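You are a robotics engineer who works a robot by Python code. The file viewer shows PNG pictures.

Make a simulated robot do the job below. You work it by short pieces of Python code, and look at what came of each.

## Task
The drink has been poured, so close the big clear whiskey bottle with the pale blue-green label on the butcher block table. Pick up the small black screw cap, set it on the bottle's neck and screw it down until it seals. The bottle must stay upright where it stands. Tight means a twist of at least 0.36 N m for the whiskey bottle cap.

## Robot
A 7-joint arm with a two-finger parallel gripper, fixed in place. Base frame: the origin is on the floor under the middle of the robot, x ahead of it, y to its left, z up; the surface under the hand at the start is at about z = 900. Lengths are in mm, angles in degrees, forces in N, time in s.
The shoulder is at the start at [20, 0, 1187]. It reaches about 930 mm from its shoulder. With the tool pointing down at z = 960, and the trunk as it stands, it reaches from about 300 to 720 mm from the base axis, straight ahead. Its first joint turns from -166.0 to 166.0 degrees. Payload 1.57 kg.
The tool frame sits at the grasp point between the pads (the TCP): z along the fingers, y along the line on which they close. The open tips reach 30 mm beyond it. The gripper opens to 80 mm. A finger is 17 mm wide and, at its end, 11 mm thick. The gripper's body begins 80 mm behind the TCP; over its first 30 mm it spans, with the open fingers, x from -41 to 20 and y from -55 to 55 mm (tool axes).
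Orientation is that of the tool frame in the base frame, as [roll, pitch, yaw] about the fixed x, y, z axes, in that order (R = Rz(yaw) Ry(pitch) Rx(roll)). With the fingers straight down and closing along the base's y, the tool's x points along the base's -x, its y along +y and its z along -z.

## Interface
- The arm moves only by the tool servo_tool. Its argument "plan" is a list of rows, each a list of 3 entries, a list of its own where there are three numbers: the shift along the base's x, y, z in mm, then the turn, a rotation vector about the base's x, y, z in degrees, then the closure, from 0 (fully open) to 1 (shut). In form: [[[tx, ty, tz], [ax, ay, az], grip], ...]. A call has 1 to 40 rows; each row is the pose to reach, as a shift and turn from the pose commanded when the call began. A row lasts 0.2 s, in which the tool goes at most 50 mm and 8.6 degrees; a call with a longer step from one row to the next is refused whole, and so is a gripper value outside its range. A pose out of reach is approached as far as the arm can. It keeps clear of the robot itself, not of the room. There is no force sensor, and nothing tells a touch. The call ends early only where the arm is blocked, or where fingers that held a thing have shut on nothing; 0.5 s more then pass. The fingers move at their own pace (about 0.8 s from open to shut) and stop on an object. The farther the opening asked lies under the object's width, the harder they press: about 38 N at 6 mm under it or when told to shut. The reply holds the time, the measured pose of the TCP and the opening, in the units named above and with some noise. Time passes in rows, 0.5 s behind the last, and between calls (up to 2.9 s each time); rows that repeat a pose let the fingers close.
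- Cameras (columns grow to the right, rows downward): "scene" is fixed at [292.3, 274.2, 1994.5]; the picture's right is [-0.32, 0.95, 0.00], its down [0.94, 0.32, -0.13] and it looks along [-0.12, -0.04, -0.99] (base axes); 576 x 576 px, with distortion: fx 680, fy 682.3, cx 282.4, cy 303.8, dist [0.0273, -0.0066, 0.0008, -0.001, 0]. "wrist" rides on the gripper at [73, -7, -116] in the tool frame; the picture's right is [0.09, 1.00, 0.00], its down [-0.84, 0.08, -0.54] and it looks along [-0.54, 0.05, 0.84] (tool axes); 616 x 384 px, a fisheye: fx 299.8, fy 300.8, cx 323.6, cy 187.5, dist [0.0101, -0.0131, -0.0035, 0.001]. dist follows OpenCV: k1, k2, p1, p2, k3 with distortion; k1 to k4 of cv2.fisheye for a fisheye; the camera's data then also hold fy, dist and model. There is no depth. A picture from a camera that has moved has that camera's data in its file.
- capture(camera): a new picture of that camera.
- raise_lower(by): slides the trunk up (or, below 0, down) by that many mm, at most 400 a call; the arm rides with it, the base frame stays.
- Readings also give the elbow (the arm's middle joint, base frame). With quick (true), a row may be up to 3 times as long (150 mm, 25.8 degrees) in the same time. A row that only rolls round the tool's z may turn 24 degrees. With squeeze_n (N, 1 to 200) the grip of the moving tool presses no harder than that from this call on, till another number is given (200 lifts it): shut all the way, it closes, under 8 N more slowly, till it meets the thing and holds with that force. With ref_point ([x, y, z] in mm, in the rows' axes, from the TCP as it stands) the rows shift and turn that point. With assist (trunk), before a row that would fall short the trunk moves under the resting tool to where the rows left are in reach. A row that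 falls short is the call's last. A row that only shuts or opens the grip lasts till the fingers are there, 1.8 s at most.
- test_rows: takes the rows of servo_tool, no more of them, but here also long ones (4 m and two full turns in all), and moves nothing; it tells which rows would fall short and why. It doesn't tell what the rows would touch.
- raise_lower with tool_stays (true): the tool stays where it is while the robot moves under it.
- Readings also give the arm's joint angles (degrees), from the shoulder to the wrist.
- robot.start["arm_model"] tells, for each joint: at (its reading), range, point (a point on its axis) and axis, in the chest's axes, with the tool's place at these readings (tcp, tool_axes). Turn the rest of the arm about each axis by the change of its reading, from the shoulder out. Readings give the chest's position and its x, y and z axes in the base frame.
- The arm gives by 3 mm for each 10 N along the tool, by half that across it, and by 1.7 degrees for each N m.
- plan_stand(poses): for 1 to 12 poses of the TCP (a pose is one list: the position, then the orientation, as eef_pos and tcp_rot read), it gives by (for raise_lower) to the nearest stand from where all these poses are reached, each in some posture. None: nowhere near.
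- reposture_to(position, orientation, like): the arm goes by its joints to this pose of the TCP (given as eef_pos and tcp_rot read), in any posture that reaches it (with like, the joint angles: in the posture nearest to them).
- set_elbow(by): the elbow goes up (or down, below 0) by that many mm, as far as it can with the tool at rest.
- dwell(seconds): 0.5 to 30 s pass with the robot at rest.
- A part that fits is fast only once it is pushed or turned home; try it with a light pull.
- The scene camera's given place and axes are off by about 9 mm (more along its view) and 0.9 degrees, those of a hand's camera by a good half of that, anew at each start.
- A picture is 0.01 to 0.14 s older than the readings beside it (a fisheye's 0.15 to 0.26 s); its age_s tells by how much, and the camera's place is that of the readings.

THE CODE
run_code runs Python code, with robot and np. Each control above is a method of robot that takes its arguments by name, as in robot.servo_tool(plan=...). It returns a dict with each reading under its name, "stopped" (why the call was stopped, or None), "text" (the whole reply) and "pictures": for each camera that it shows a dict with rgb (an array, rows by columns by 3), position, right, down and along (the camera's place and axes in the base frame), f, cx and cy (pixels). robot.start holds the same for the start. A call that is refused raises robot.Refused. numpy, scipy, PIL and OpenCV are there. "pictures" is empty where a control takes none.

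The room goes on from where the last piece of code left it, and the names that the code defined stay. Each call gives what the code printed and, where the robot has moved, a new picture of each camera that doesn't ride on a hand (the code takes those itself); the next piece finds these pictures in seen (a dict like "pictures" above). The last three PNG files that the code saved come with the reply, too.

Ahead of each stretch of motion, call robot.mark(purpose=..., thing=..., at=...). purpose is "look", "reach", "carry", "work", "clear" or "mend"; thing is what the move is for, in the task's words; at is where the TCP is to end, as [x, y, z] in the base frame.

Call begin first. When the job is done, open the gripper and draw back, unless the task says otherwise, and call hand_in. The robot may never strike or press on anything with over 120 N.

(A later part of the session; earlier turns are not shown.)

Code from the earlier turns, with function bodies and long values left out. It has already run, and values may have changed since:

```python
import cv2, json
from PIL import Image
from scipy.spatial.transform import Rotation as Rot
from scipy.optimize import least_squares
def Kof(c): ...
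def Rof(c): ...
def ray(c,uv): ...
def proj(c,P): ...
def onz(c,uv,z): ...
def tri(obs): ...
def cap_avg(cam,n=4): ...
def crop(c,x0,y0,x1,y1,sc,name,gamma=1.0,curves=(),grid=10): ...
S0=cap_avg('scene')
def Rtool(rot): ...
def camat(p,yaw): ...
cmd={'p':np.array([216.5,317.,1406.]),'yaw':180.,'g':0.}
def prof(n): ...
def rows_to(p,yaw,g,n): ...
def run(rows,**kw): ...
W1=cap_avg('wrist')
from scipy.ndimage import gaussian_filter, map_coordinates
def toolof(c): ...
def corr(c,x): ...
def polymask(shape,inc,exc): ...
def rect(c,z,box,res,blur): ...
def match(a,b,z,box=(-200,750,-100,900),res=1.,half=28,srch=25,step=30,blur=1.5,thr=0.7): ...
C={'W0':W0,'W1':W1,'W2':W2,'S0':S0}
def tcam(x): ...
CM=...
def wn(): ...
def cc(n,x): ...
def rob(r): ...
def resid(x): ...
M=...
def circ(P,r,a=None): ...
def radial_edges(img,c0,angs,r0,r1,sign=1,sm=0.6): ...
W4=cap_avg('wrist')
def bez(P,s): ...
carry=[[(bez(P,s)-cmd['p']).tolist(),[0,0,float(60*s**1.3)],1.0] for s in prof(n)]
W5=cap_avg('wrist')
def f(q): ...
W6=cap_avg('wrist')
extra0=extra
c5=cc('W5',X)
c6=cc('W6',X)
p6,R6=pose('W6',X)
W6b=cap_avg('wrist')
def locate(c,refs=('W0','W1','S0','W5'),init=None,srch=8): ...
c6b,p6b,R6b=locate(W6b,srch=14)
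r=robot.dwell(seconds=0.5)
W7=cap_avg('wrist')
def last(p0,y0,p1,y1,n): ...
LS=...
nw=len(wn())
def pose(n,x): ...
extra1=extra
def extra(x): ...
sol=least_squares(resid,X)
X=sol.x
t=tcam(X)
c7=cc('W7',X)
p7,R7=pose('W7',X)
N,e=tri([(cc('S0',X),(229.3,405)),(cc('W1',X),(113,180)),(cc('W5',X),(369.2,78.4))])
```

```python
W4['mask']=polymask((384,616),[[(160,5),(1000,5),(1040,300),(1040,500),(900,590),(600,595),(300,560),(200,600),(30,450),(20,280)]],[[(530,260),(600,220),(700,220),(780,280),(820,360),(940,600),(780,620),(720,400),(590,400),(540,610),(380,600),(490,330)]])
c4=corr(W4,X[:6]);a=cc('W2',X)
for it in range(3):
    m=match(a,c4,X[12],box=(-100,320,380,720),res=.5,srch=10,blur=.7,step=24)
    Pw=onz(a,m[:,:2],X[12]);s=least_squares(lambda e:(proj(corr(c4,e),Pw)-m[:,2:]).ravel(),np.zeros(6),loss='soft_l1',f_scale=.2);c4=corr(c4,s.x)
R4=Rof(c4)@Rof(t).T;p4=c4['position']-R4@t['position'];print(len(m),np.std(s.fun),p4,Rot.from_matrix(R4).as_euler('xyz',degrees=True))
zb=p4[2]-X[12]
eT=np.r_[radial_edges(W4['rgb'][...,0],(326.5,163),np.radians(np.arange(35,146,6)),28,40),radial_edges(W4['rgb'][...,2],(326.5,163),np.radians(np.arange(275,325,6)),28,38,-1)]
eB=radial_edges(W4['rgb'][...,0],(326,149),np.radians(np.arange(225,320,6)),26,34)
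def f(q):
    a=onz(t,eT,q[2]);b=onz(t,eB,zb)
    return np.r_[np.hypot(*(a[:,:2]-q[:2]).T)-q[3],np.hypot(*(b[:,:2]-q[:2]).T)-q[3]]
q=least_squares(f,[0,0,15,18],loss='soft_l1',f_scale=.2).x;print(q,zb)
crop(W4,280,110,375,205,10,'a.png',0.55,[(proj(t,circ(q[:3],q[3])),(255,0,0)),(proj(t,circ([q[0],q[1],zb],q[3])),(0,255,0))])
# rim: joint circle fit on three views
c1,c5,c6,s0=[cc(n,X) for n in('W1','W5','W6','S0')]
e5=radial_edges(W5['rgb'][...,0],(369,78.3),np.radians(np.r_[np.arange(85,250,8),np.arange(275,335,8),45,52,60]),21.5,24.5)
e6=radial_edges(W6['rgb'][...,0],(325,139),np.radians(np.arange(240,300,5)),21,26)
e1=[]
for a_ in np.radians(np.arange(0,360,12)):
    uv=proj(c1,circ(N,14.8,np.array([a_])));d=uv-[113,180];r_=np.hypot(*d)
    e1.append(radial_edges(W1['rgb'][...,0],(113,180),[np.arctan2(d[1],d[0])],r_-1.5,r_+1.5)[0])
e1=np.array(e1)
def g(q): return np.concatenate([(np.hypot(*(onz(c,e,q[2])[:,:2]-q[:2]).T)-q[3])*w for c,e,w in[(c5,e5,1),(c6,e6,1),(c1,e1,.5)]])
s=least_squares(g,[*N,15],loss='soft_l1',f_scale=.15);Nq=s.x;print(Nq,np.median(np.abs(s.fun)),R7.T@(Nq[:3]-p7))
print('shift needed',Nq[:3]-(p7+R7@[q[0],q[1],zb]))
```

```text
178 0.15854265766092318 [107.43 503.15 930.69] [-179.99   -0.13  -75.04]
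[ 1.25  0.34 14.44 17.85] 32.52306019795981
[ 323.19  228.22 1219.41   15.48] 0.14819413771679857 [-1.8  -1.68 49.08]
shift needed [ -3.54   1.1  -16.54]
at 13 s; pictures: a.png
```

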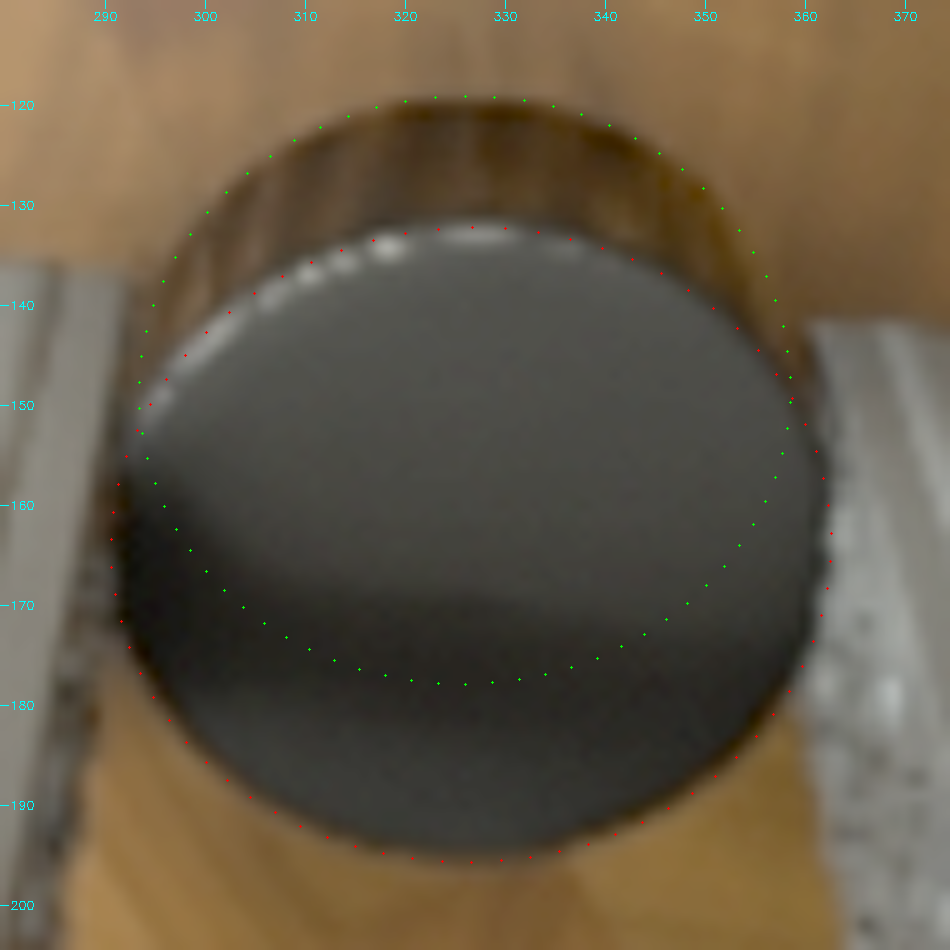

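```python
capT=np.array([q[0],q[1],zb])
def locate(c,refs=('W0','W1','S0','W5'),srch=10,show=True):
    c0=corr(c,X[:6])
    for it in range(2):
        Pw=[];uv=[]
        for n in refs:
            a=cc(n,X);m=match(a,c0,X[12],srch=srch,box=(-200,800,-300,900))
            if len(m)>1: Pw.append(onz(a,m[:,:2],X[12]));uv.append(m[:,2:])
        Pw=np.concatenate(Pw);uv=np.concatenate(uv)
        s=least_squares(lambda e:(proj(corr(c0,e),Pw)-uv).ravel(),np.zeros(6),loss='soft_l1',f_scale=.2)
        c0=corr(c0,s.x)
    R=Rof(c0)@Rof(t).T;p=c0['position']-R@t['position']
    print(len(uv),'rms',round(np.std(s.fun),2),'tcp',p,Rot.from_matrix(R).as_euler('xyz',degrees=True),'cap bottom - rim',p+R@capT-Nq[:3],'tcp-cmd',p-cmd['p'])
    return c0,p,R
robot.mark(purpose='carry',thing='small black screw cap',at=[322,228,1240])
r=run([[[-2.5,.9,-6],[0,0,0],1.],[[-3.3,1.1,-13],[0,0,0],1.],[[-3.3,1.1,-14.5],[0,0,0],1.]])
W8=cap_avg('wrist');W8['mask']=W6['mask'];c8,p8,R8=locate(W8)
crop(W8,250,15,400,200,6,'a.png',0.7)
```

```text
cmd [ 320.98  228.09 1254.5 ] 376.0 | None 13.6 [321.4, 229.2, 1253.5] [179.9, 0.2, 15.8] 35.3 [-23.6, 1.5, 14.0, 105.6, -0.4, 73.2, -158.3] [0.4, -0.0, 1187.3] []
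515 rms 0.06 tcp [ 321.35  228.3  1255.98] [-179.97    0.2    15.84] cap bottom - rim [-0.66  0.07  4.04] tcp-cmd [0.37 0.21 1.48]
at 14 s; pictures: scene, a.png
```

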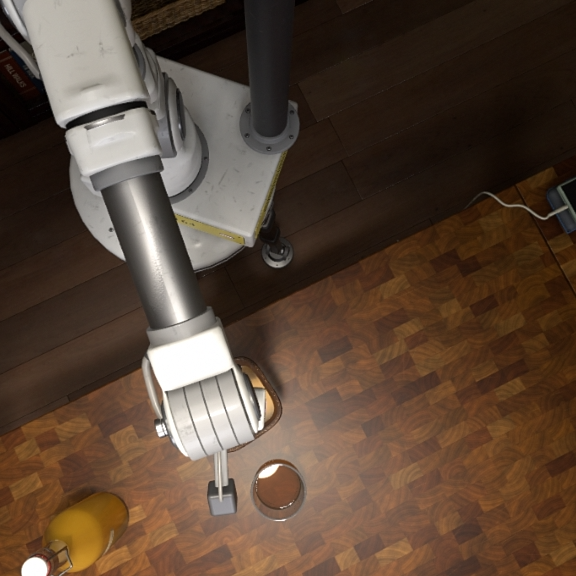

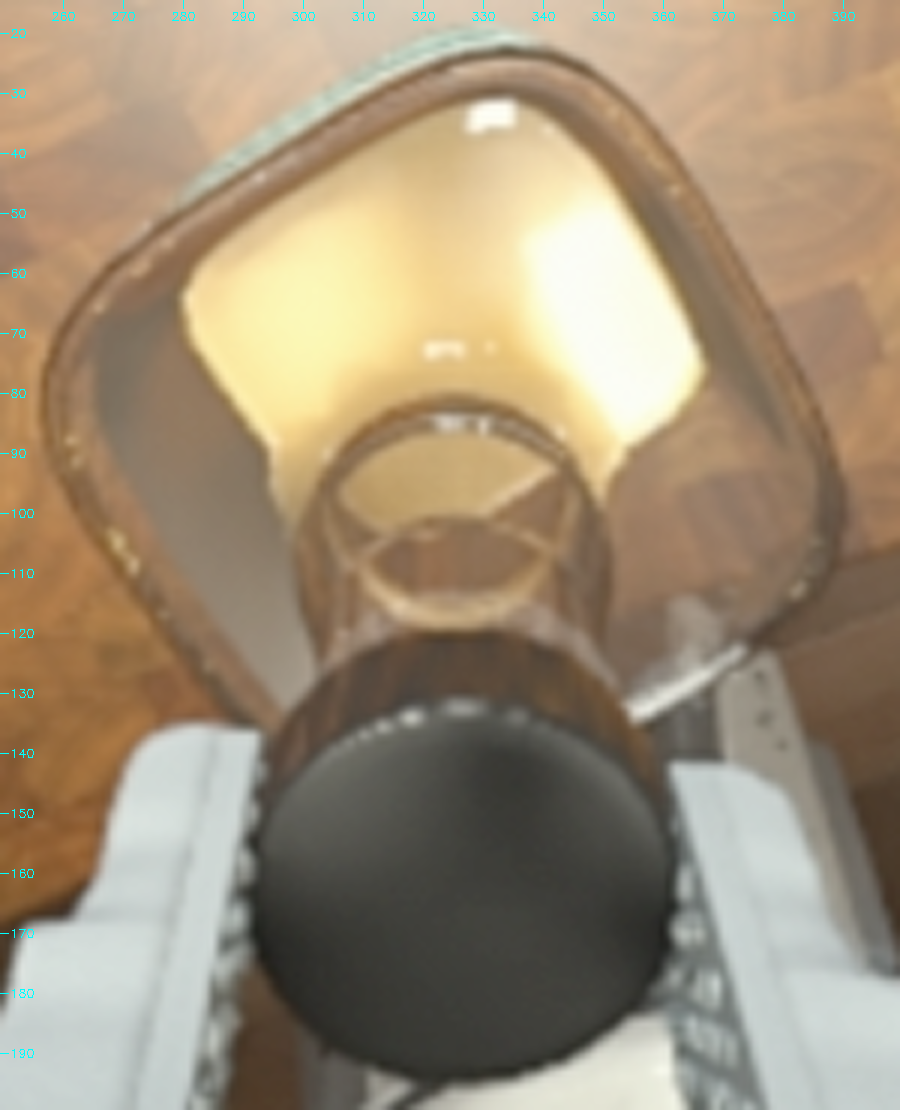

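```python
r=run([[[.5,0,-3],[0,0,0],1.],[[.6,0,-7],[0,0,0],1.],[[.6,0,-11],[0,0,0],1.],[[.6,0,-13.6],[0,0,0],1.],[[.6,0,-14],[0,0,0],1.]])
W9=cap_avg('wrist');W9['mask']=W6['mask'];c9,p9,R9=locate(W9)
ov=[(proj(t,circ(q[:3],q[3])),(255,0,0)),(proj(t,circ([q[0],q[1],zb],q[3])),(0,255,0))]
crop(W9,250,15,400,200,6,'a.png',0.7,ov)
```

```text
cmd [ 321.58  228.09 1240.5 ] 376.0 | None 14.6 [321.6, 227.3, 1239.8] [-180.0, -0.1, 15.8] 35.3 [-23.5, 1.8, 14.0, 107.5, -0.5, 70.7, -158.1] [0.4, -0.1, 1187.3] []
503 rms 0.06 tcp [ 321.68  228.45 1241.68] [-179.99    0.26   15.86] cap bottom - rim [ -0.36   0.21 -10.26] tcp-cmd [0.1  0.36 1.18]
at 15 s; pictures: scene, a.png
```

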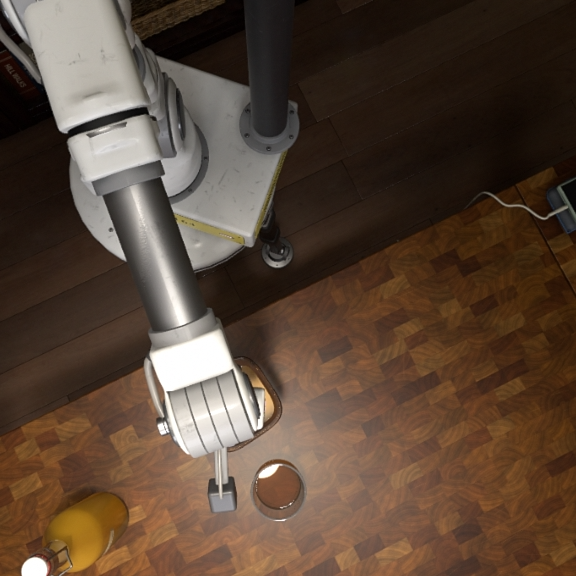

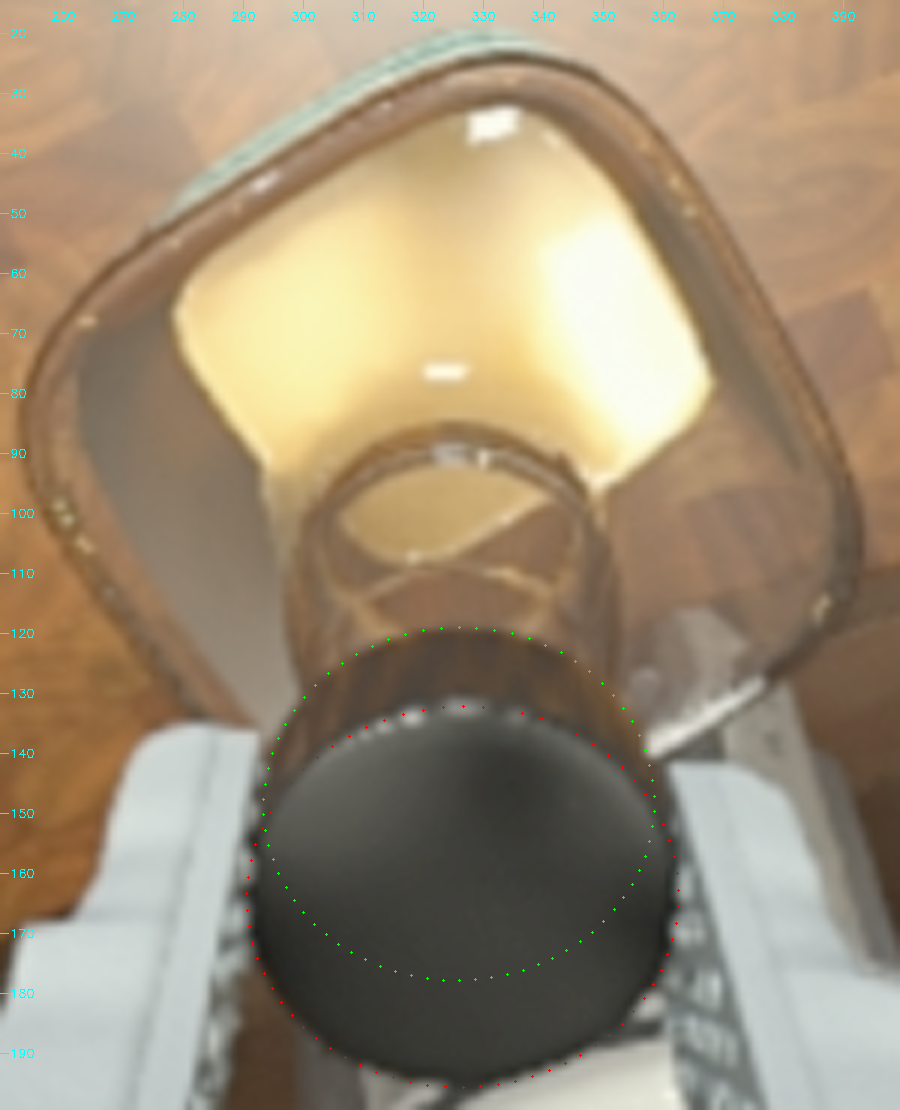

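```python
r=run([[[.1,0,-3],[0,0,0],1.],[[.2,0,-5.7],[0,0,0],1.],[[.2,0,-6],[0,0,0],1.]])
W10=cap_avg('wrist');W10['mask']=W6['mask'];c10,p10,R10=locate(W10)
crop(W10,250,15,400,200,6,'a.png',0.7,ov)
```

```text
cmd [ 321.78  228.09 1234.5 ] 376.0 | None 15.3 [321.6, 227.2, 1239.7] [-180.0, -0.2, 15.8] 35.3 [-23.5, 1.8, 14.0, 107.6, -0.6, 70.4, -158.1] [0.2, -0.3, 1187.6] []
498 rms 0.06 tcp [ 321.81  227.79 1240.47] [-179.94   -0.22   15.84] cap bottom - rim [  0.03  -0.34 -11.46] tcp-cmd [ 0.04 -0.3   5.97]
at 15 s; pictures: scene, a.png
```

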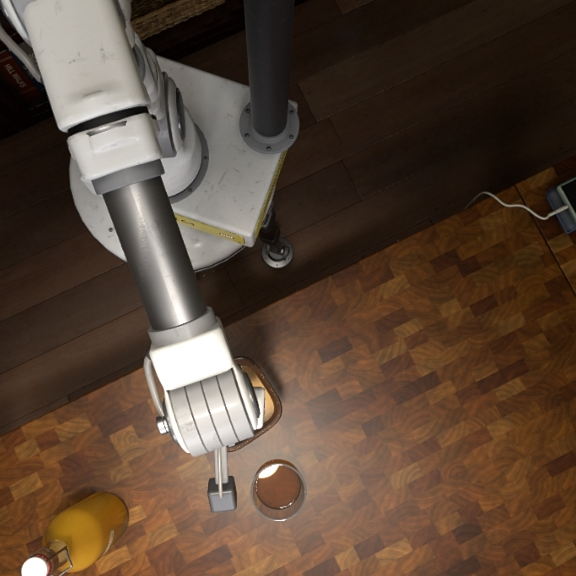

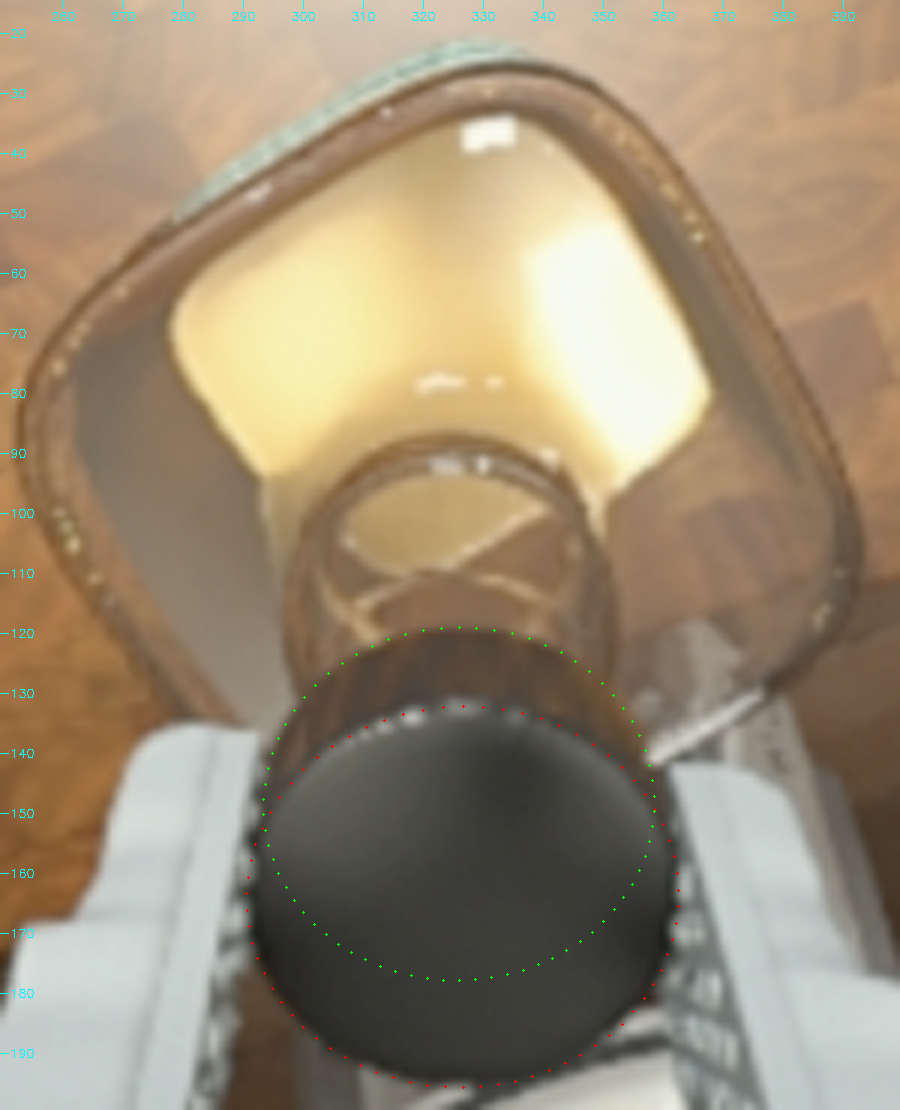

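```python
ecc=np.array([1.1,.15,0])
def screw_rows(angs,dzs,dxy=(0,0)):
    e0=Rtool([180,0,cmd['yaw']])@ecc;rows=[]
    for i,(a,dz) in enumerate(zip(angs,dzs)):
        s=e0-Rtool([180,0,cmd['yaw']-a])@ecc+[0,0,dz]+np.r_[dxy,0]*(i+1)/len(angs)
        rows.append([s.tolist(),[0,0,-float(a)],1.])
    return rows
robot.mark(purpose='work',thing='small black screw cap',at=[323,228,1237])
try:
    angs=np.cumsum([6,12]+[15]*10+[8,3.5,.5]); r=run(screw_rows(angs,-1.5*angs/180))
except robot.Refused as ex:
    print(ex)
    angs=np.cumsum([5]+[8.5]*20+[4.5,.5]); r=run(screw_rows(angs,-1.5*angs/180))
# table mask by projection, for any yaw
tab=np.array([onz(cc('S0',X),uv,X[12]) for uv in [(0,434),(516,186)]]);print(tab)
vv,uu=np.mgrid[0:384,0:616]
hand=polymask((384,616),[[(100,4),(1180,4),(1226,90),(1226,600),(6,600),(6,250)]],[[(525,260),(600,220),(700,220),(780,275),(825,360),(940,590),(1232,590),(1232,768),(0,768),(0,570),(390,560),(485,330)]])
def automask(c):
    c0=corr(c,X[:6]);d=ray(c0,np.c_[uu.ravel(),vv.ravel()]);p=c0['position']
    at=lambda z:p[:2]+d[:,:2]*((z-p[2])/np.minimum(d[:,2],-1e-3))[:,None]
    P=at(X[12]);e=tab[1,:2]-tab[0,:2];nrm=np.array([e[1],-e[0]])/np.linalg.norm(e)
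    s=(P-tab[0,:2])@nrm;m=(s>8)&(s<600)
    for z in (900,950,1000,1060,1120): m&=np.linalg.norm(at(z)-Nq[:2],axis=1)>72
    for z in (900,940,985): m&=np.linalg.norm(at(z)-[425,328],axis=1)>48
    c['mask']=(m.reshape(384,616)&(hand>0)).astype(np.uint8);return c
W11=automask(cap_avg('wrist'));c11,p11,R11=locate(W11)
def topview(c,z=1120,half=90,res=.3):
    xs=np.arange(-half,half,res);Xg,Yg=np.meshgrid(xs,-xs)
    uv=proj(c,np.c_[Nq[0]+Xg.ravel(),Nq[1]+Yg.ravel(),np.full(Xg.size,z)]).astype(np.float32)
    im=cv2.remap(c['rgb'],uv[:,0].reshape(Xg.shape),uv[:,1].reshape(Xg.shape),cv2.INTER_CUBIC)
    return (255*(im/255.)**.7).astype(np.uint8)
crop(W11,240,10,410,200,6,'a.png',0.7,ov)
Image.fromarray(np.hstack([topview(s0),topview(c10),topview(c11)])).save('b.png')
```

```text
cmd [ 323.97  228.41 1233.  ] 196.0 | None 18.6 [323.4, 228.1, 1237.9] [-180.0, 0.2, -163.9] 35.3 [-26.4, 2.3, 10.9, 107.3, -0.5, 70.3, 21.4] [0.3, -0.3, 1187.4] []
[[ 492.6  -116.69  898.17]
 [-168.73  554.09  898.17]]
602 rms 0.05 tcp [ 323.91  228.93 1238.36] [-179.96    0.17 -162.82] cap bottom - rim [ -0.48   0.68 -13.57] tcp-cmd [-0.07  0.52  5.36]
at 19 s; pictures: scene, a.png, b.png
```

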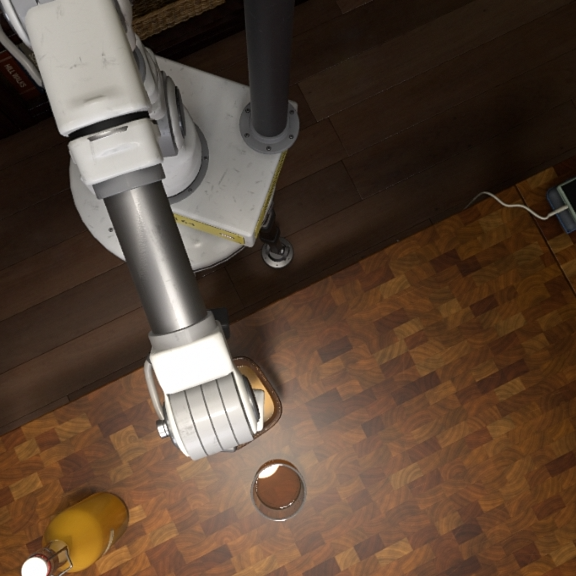

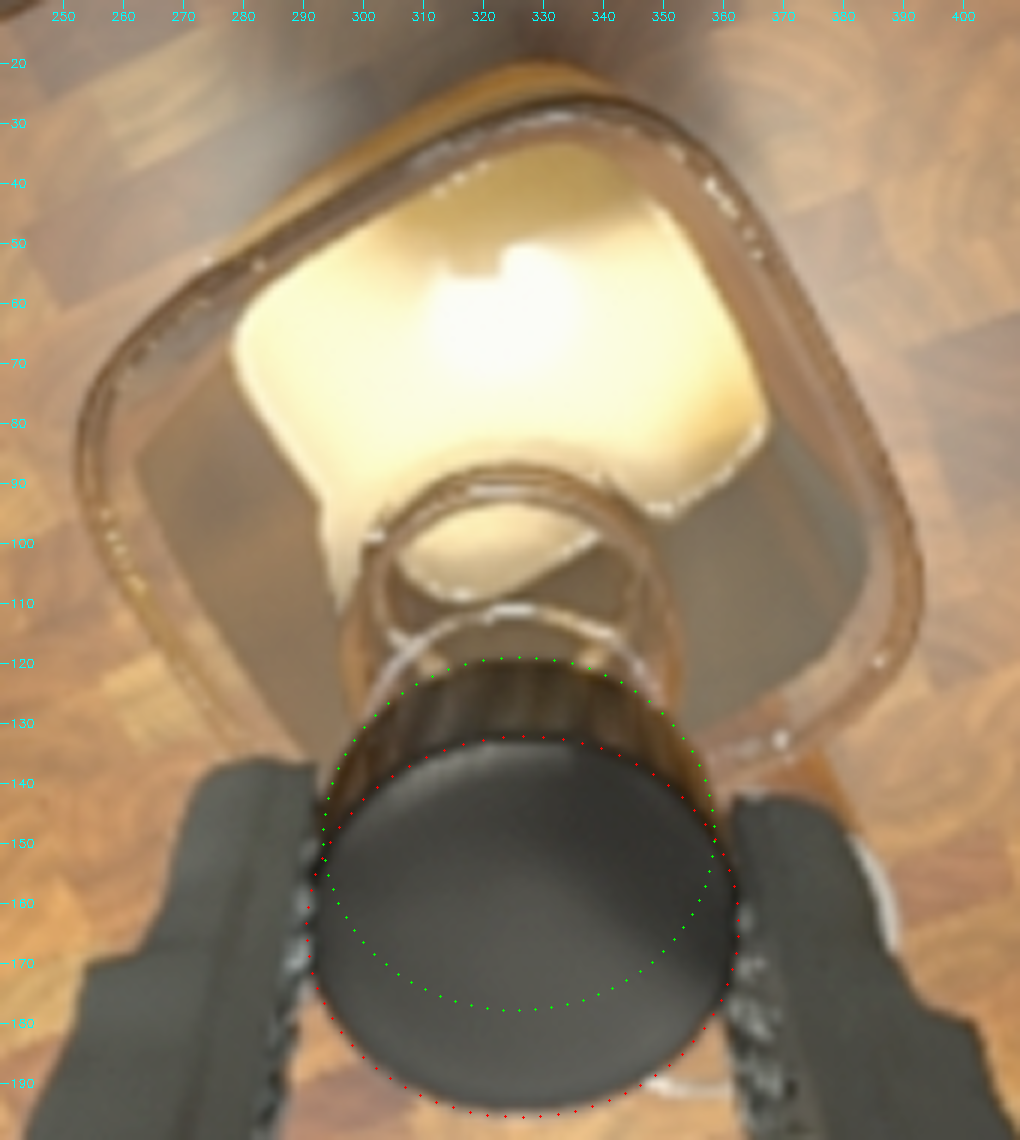

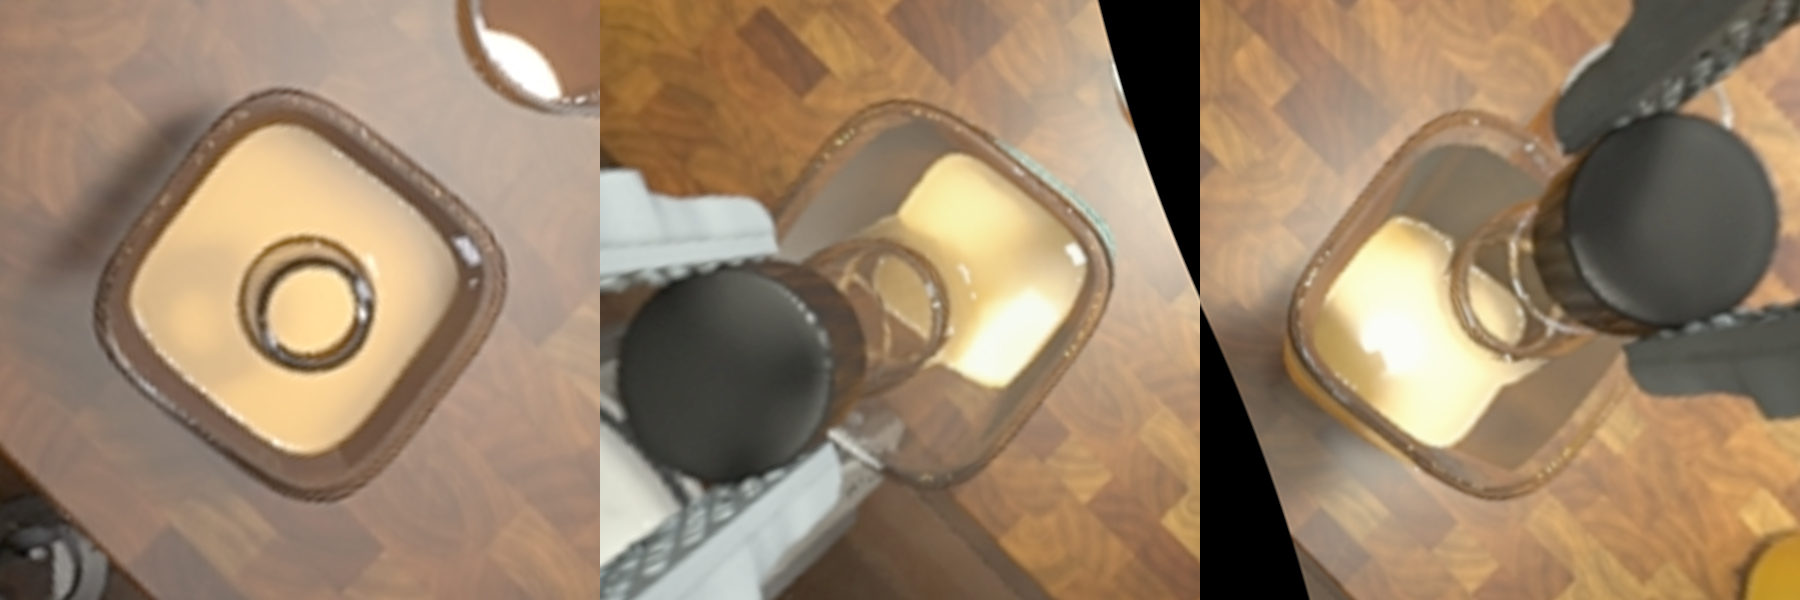

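```python
def outline(c,angs):
    # outer edge of the bottle's shoulder in a scene picture
    g=gaussian_filter(np.log(c['rgb'].astype(float).mean(2)+5),.5);rs=np.arange(44,70,.1);o=[]
    for a in np.radians(angs):
        uv=proj(s0,np.c_[Nq[0]+rs*np.cos(a),Nq[1]+rs*np.sin(a),np.full(len(rs),1120)])
        o.append(np.gradient(map_coordinates(g,[uv[:,1],uv[:,0]],order=3)))
    return np.array(o)
A_=np.arange(0,360,.25);O0=outline(S0,A_)
def bottle_turn(c,lo=68,hi=118):
    idx=np.where((A_>=lo)&(A_<hi))[0];o=outline(c,A_[idx]);sh=np.arange(-160,161)
    sc=[np.corrcoef(o.ravel(),O0[(idx-k)%len(A_)].ravel())[0,1] for k in sh]
    print('bottle turn',sh[np.argmax(sc)]*.25,'corr',round(max(sc),2))
bottle_turn(cap_avg('scene'))
def check():
    W=automask(cap_avg('wrist'));c,p,R=locate(W);S=cap_avg('scene');bottle_turn(S)
    wr=lambda a:round((a+180)%360-180,2)
    print('yaw lag: picture',wr(Rot.from_matrix(R).as_euler('xyz',degrees=True)[2]-cmd['yaw']),'cam data',wr(Rot.from_matrix(toolof(W)[1]).as_euler('xyz',degrees=True)[2]-cmd['yaw']),'reading',wr(r['tcp_rot'][2]-cmd['yaw']))
    crop(W,240,10,410,200,6,'a.png',0.7,ov)
    Image.fromarray(np.hstack([topview(s0),topview(dict(s0,rgb=S['rgb'])),topview(c)])).save('b.png')
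    return c,p,R,S
angs=np.cumsum([6,12,15,15,15,14,9,3.7,.3]); r=run(screw_rows(angs,-1.5*angs/90))
K12=check()
```

```text
bottle turn 0.75 corr 0.86
cmd [ 323.03  227.15 1231.5 ] 106.0 | None 20.5 [322.6, 227.0, 1237.6] [179.9, -0.1, 107.3] 35.2 [-27.8, 2.0, 9.4, 107.8, -0.2, 70.1, 109.9] [-0.7, -0.2, 1187.4] []
82 rms 0.06 tcp [ 321.78  228.18 1238.01] [-179.96   -0.03  107.68] cap bottom - rim [ -1.49   1.27 -13.93] tcp-cmd [-1.25  1.03  6.51]
bottle turn -3.0 corr 0.72
yaw lag: picture 1.68 cam data 1.17 reading 1.3
at 21 s; pictures: scene, a.png, b.png
```

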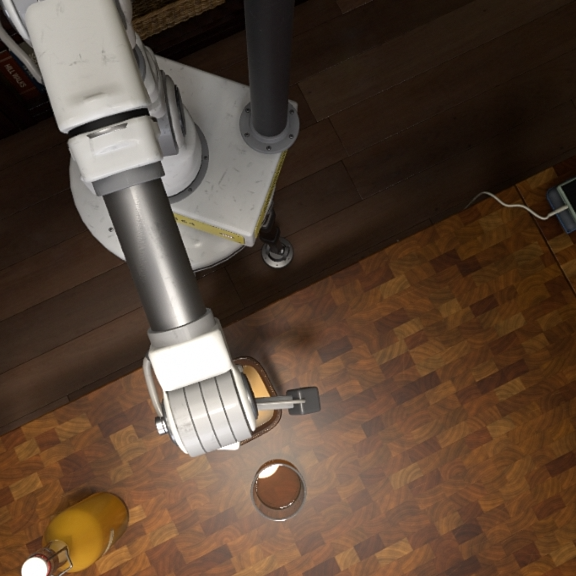

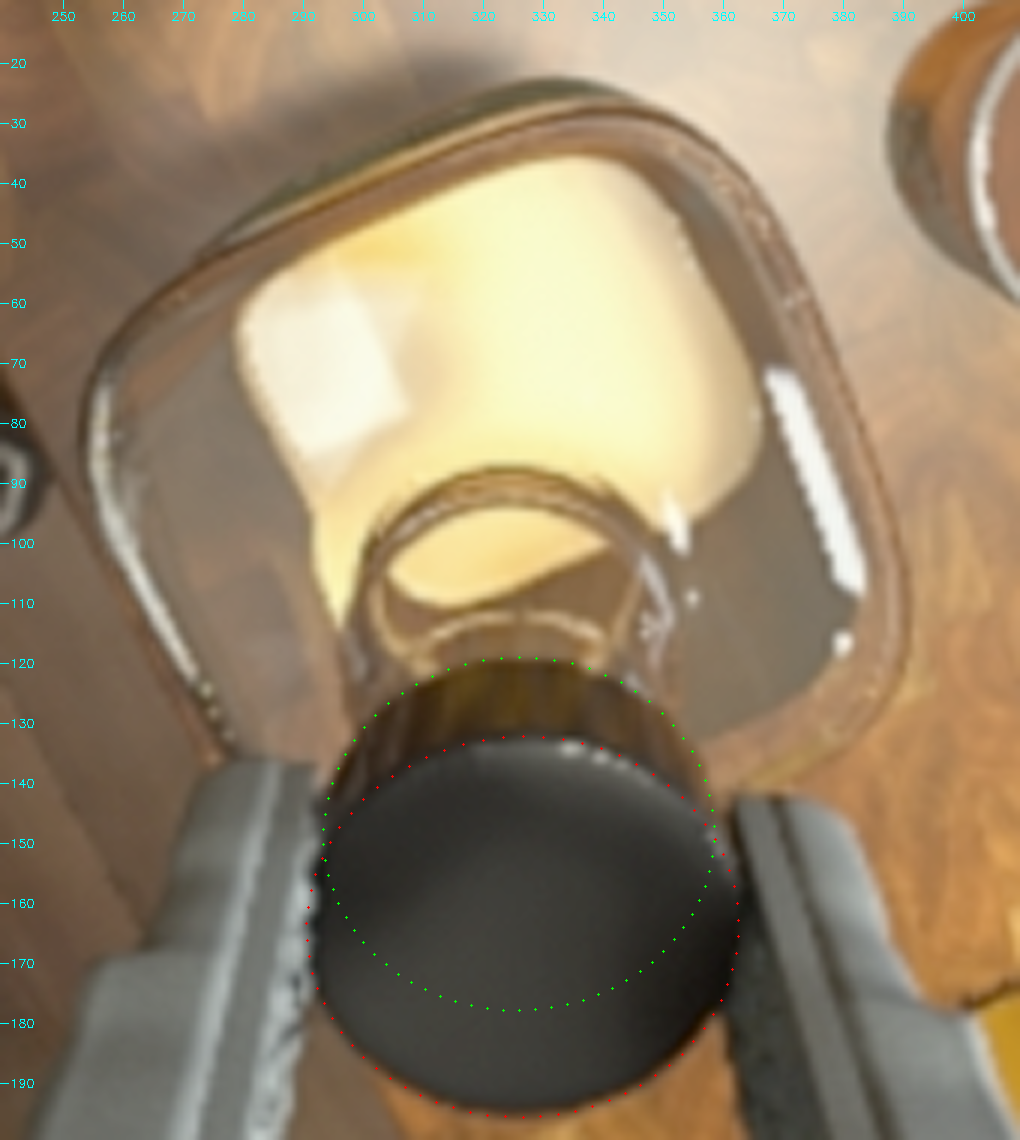

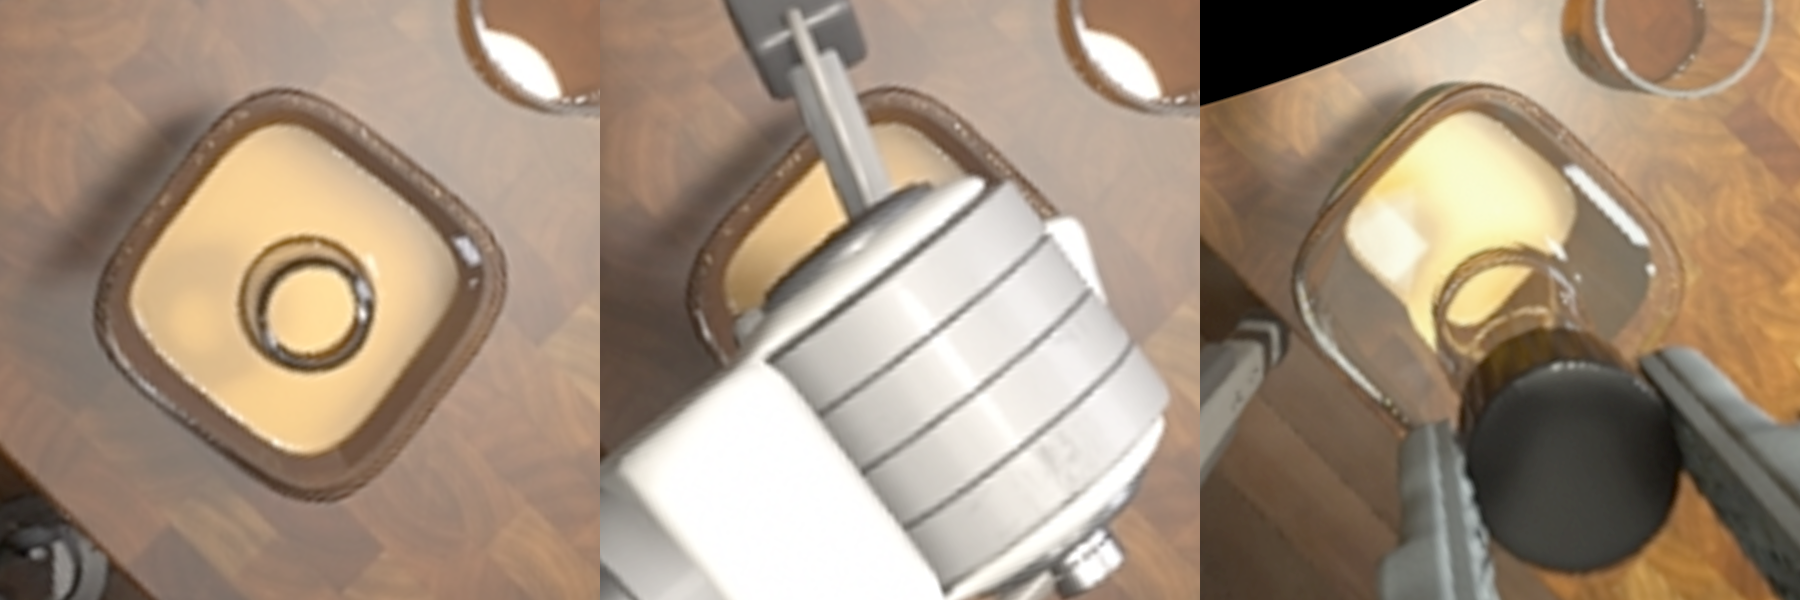

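```python
r=robot.dwell(seconds=0.5);print(r['eef_pos'],r['tcp_rot'],r['grip_width'],r['joint angles'])
K13=check()
```

```text
[322.7, 227.1, 1237.6] [-179.9, -0.2, 107.1] 35.2 [-27.8, 2.0, 9.4, 107.8, -0.2, 70.2, 110.1]
80 rms 0.05 tcp [ 321.79  228.58 1237.68] [-179.96   -0.01  107.01] cap bottom - rim [ -1.46   1.65 -14.25] tcp-cmd [-1.24  1.43  6.18]
bottle turn -3.25 corr 0.71
yaw lag: picture 1.01 cam data 1.17 reading 1.1
at 21 s; pictures: scene, a.png, b.png
```

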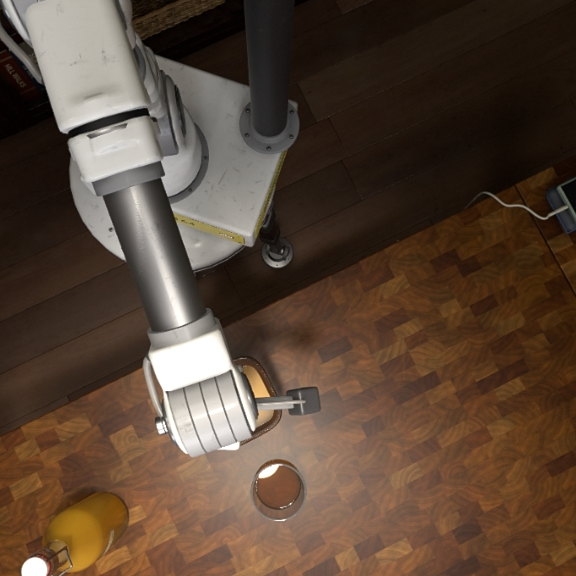

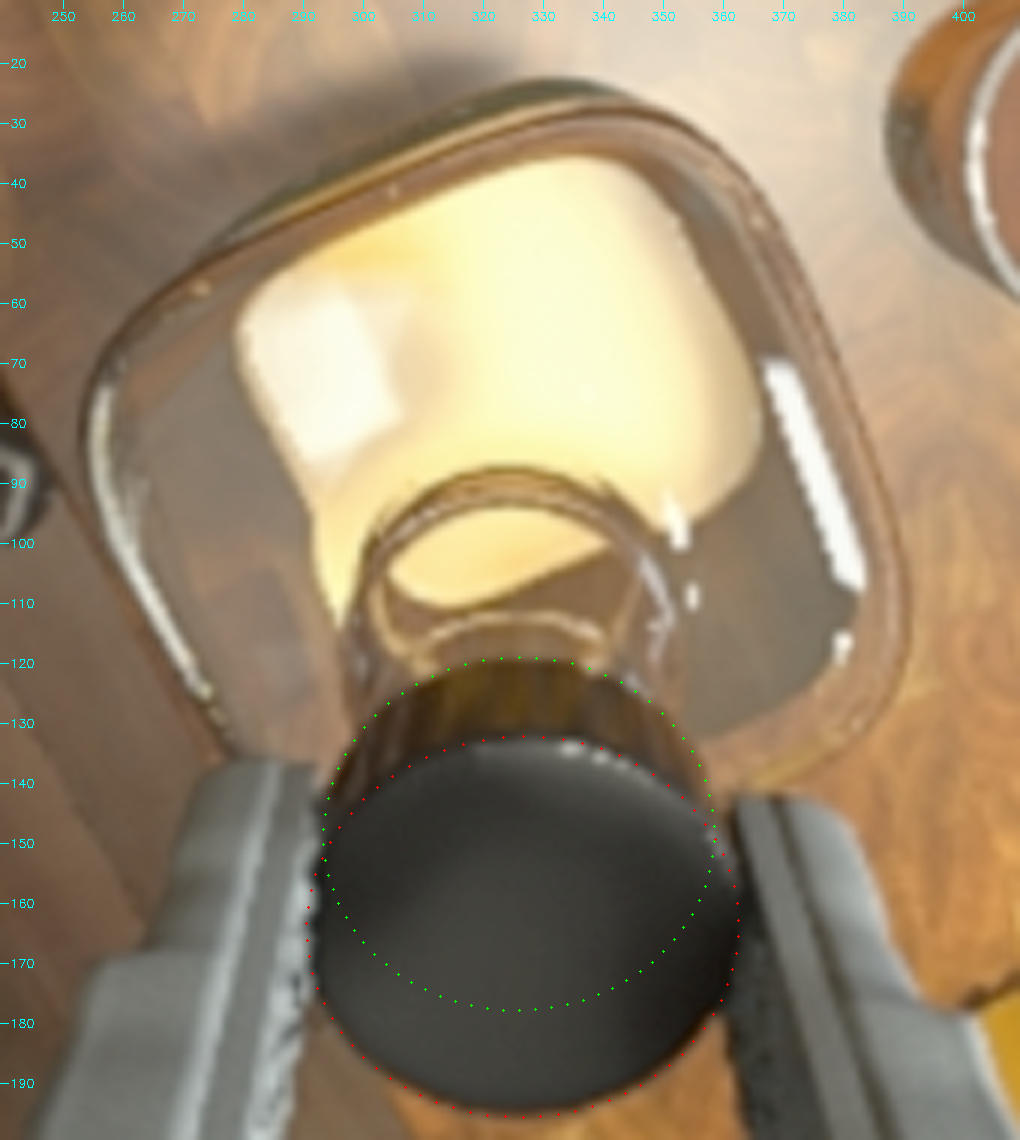

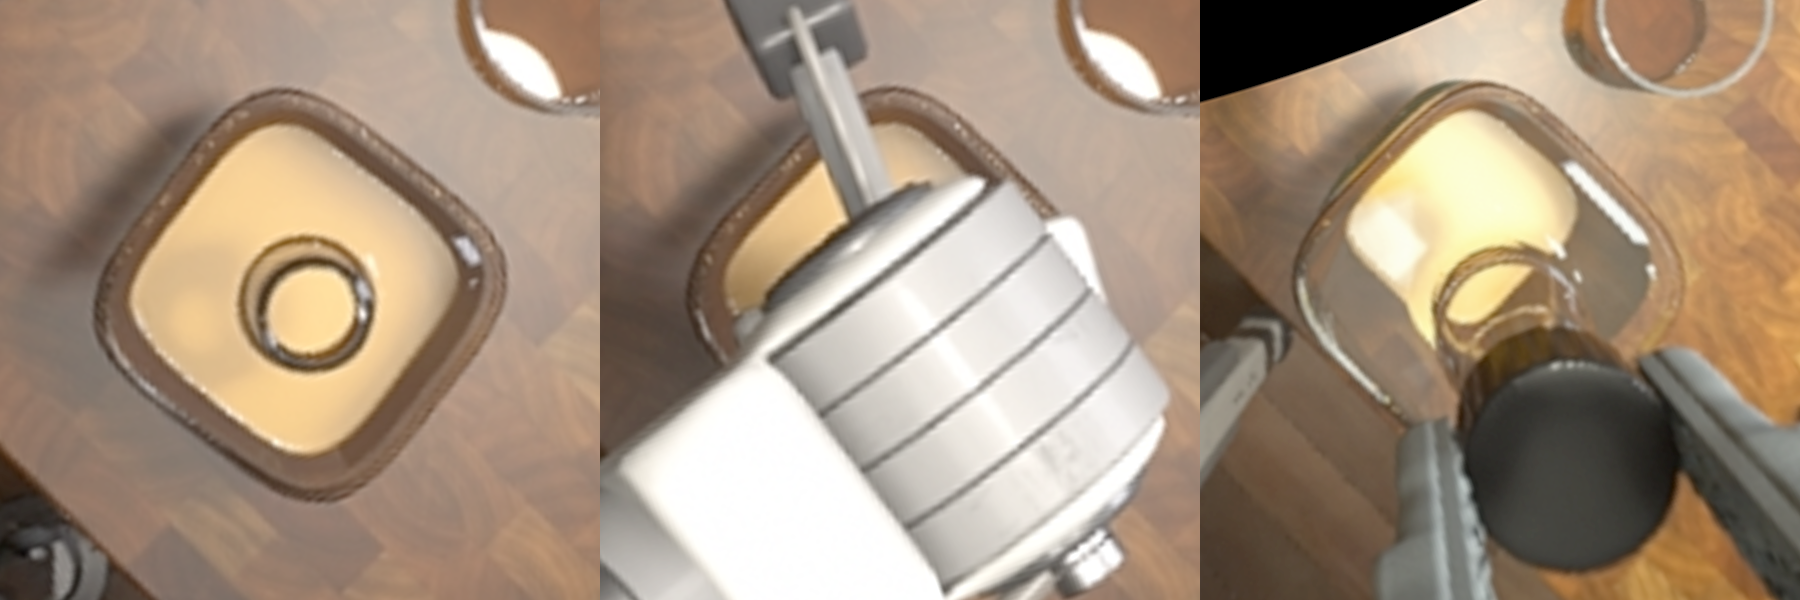

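```python
robot.mark(purpose='clear',thing='small black screw cap',at=[263,287,1350])
rows=[[[0,0,5],[0,0,0],1.],[[0,0,5],[0,0,0],.25],[[0,0,20],[0,0,0],.1],[[-2,2,48],[0,0,0],0.],[[-14,14,80],[0,0,0],0.],[[-35,35,103],[0,0,0],0.],[[-53,53,115],[0,0,0],0.],[[-60,60,118.5],[0,0,0],0.]]
r=run(rows)
Wf=cap_avg('wrist');Sf=cap_avg('scene');bottle_turn(Sf,-0,120)
Image.fromarray(Wf['rgb']).resize((1232,768),Image.LANCZOS).save('a.png')
Image.fromarray(np.hstack([topview(s0),topview(dict(s0,rgb=Sf['rgb']))])).save('b.png')
```

```text
cmd [ 263.03  287.15 1350.  ] 106.0 | None 23.4 [263.0, 286.7, 1349.7] [-180.0, -0.1, 106.1] 80.0 [-33.8, 0.2, 16.0, 90.8, 0.0, 89.0, 123.7] [0.6, 0.6, 1186.2] []
bottle turn -3.0 corr 0.32
at 23 s; pictures: scene, a.png, b.png
```

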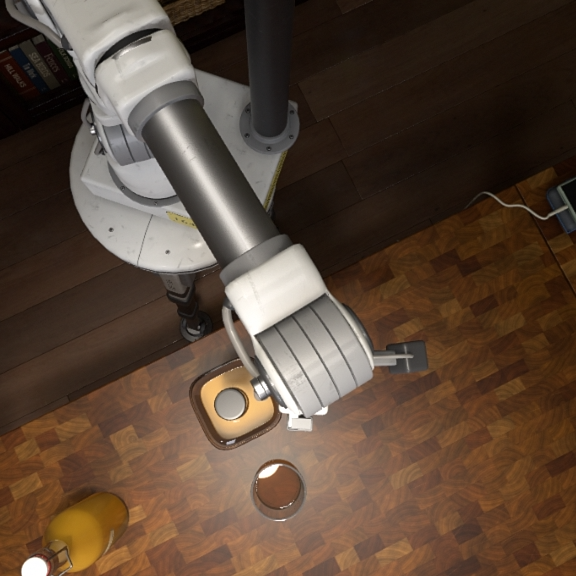

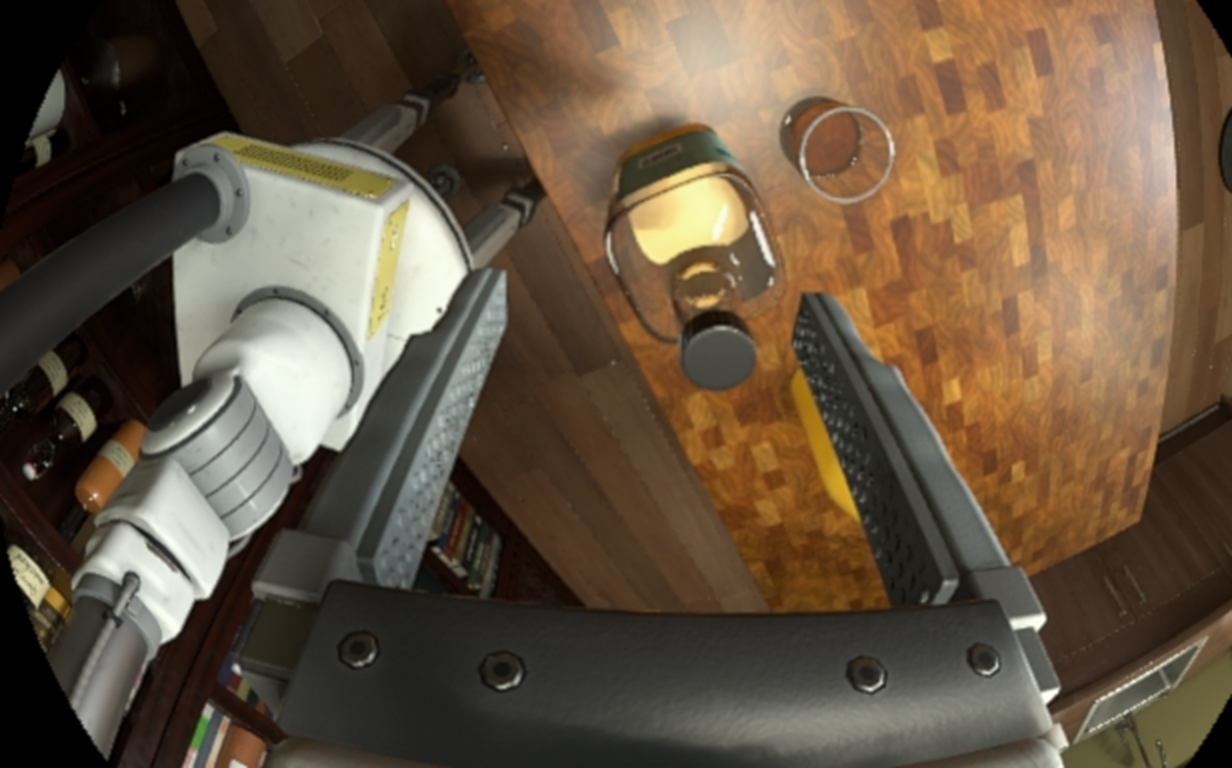

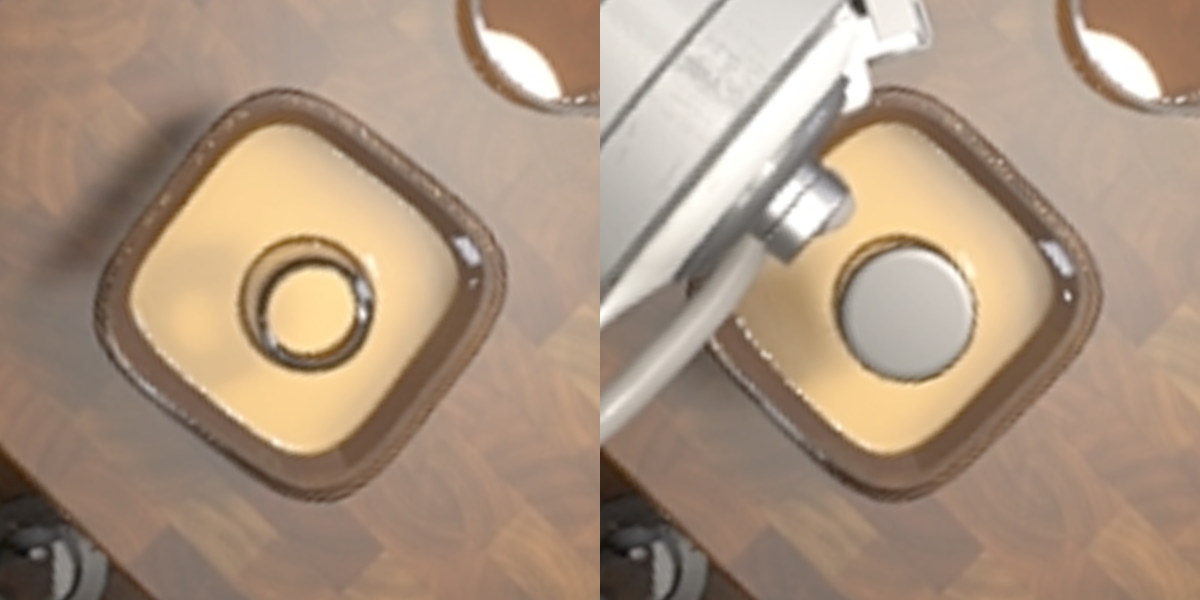

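Request:
hand_in()

```text
Handed in.
```

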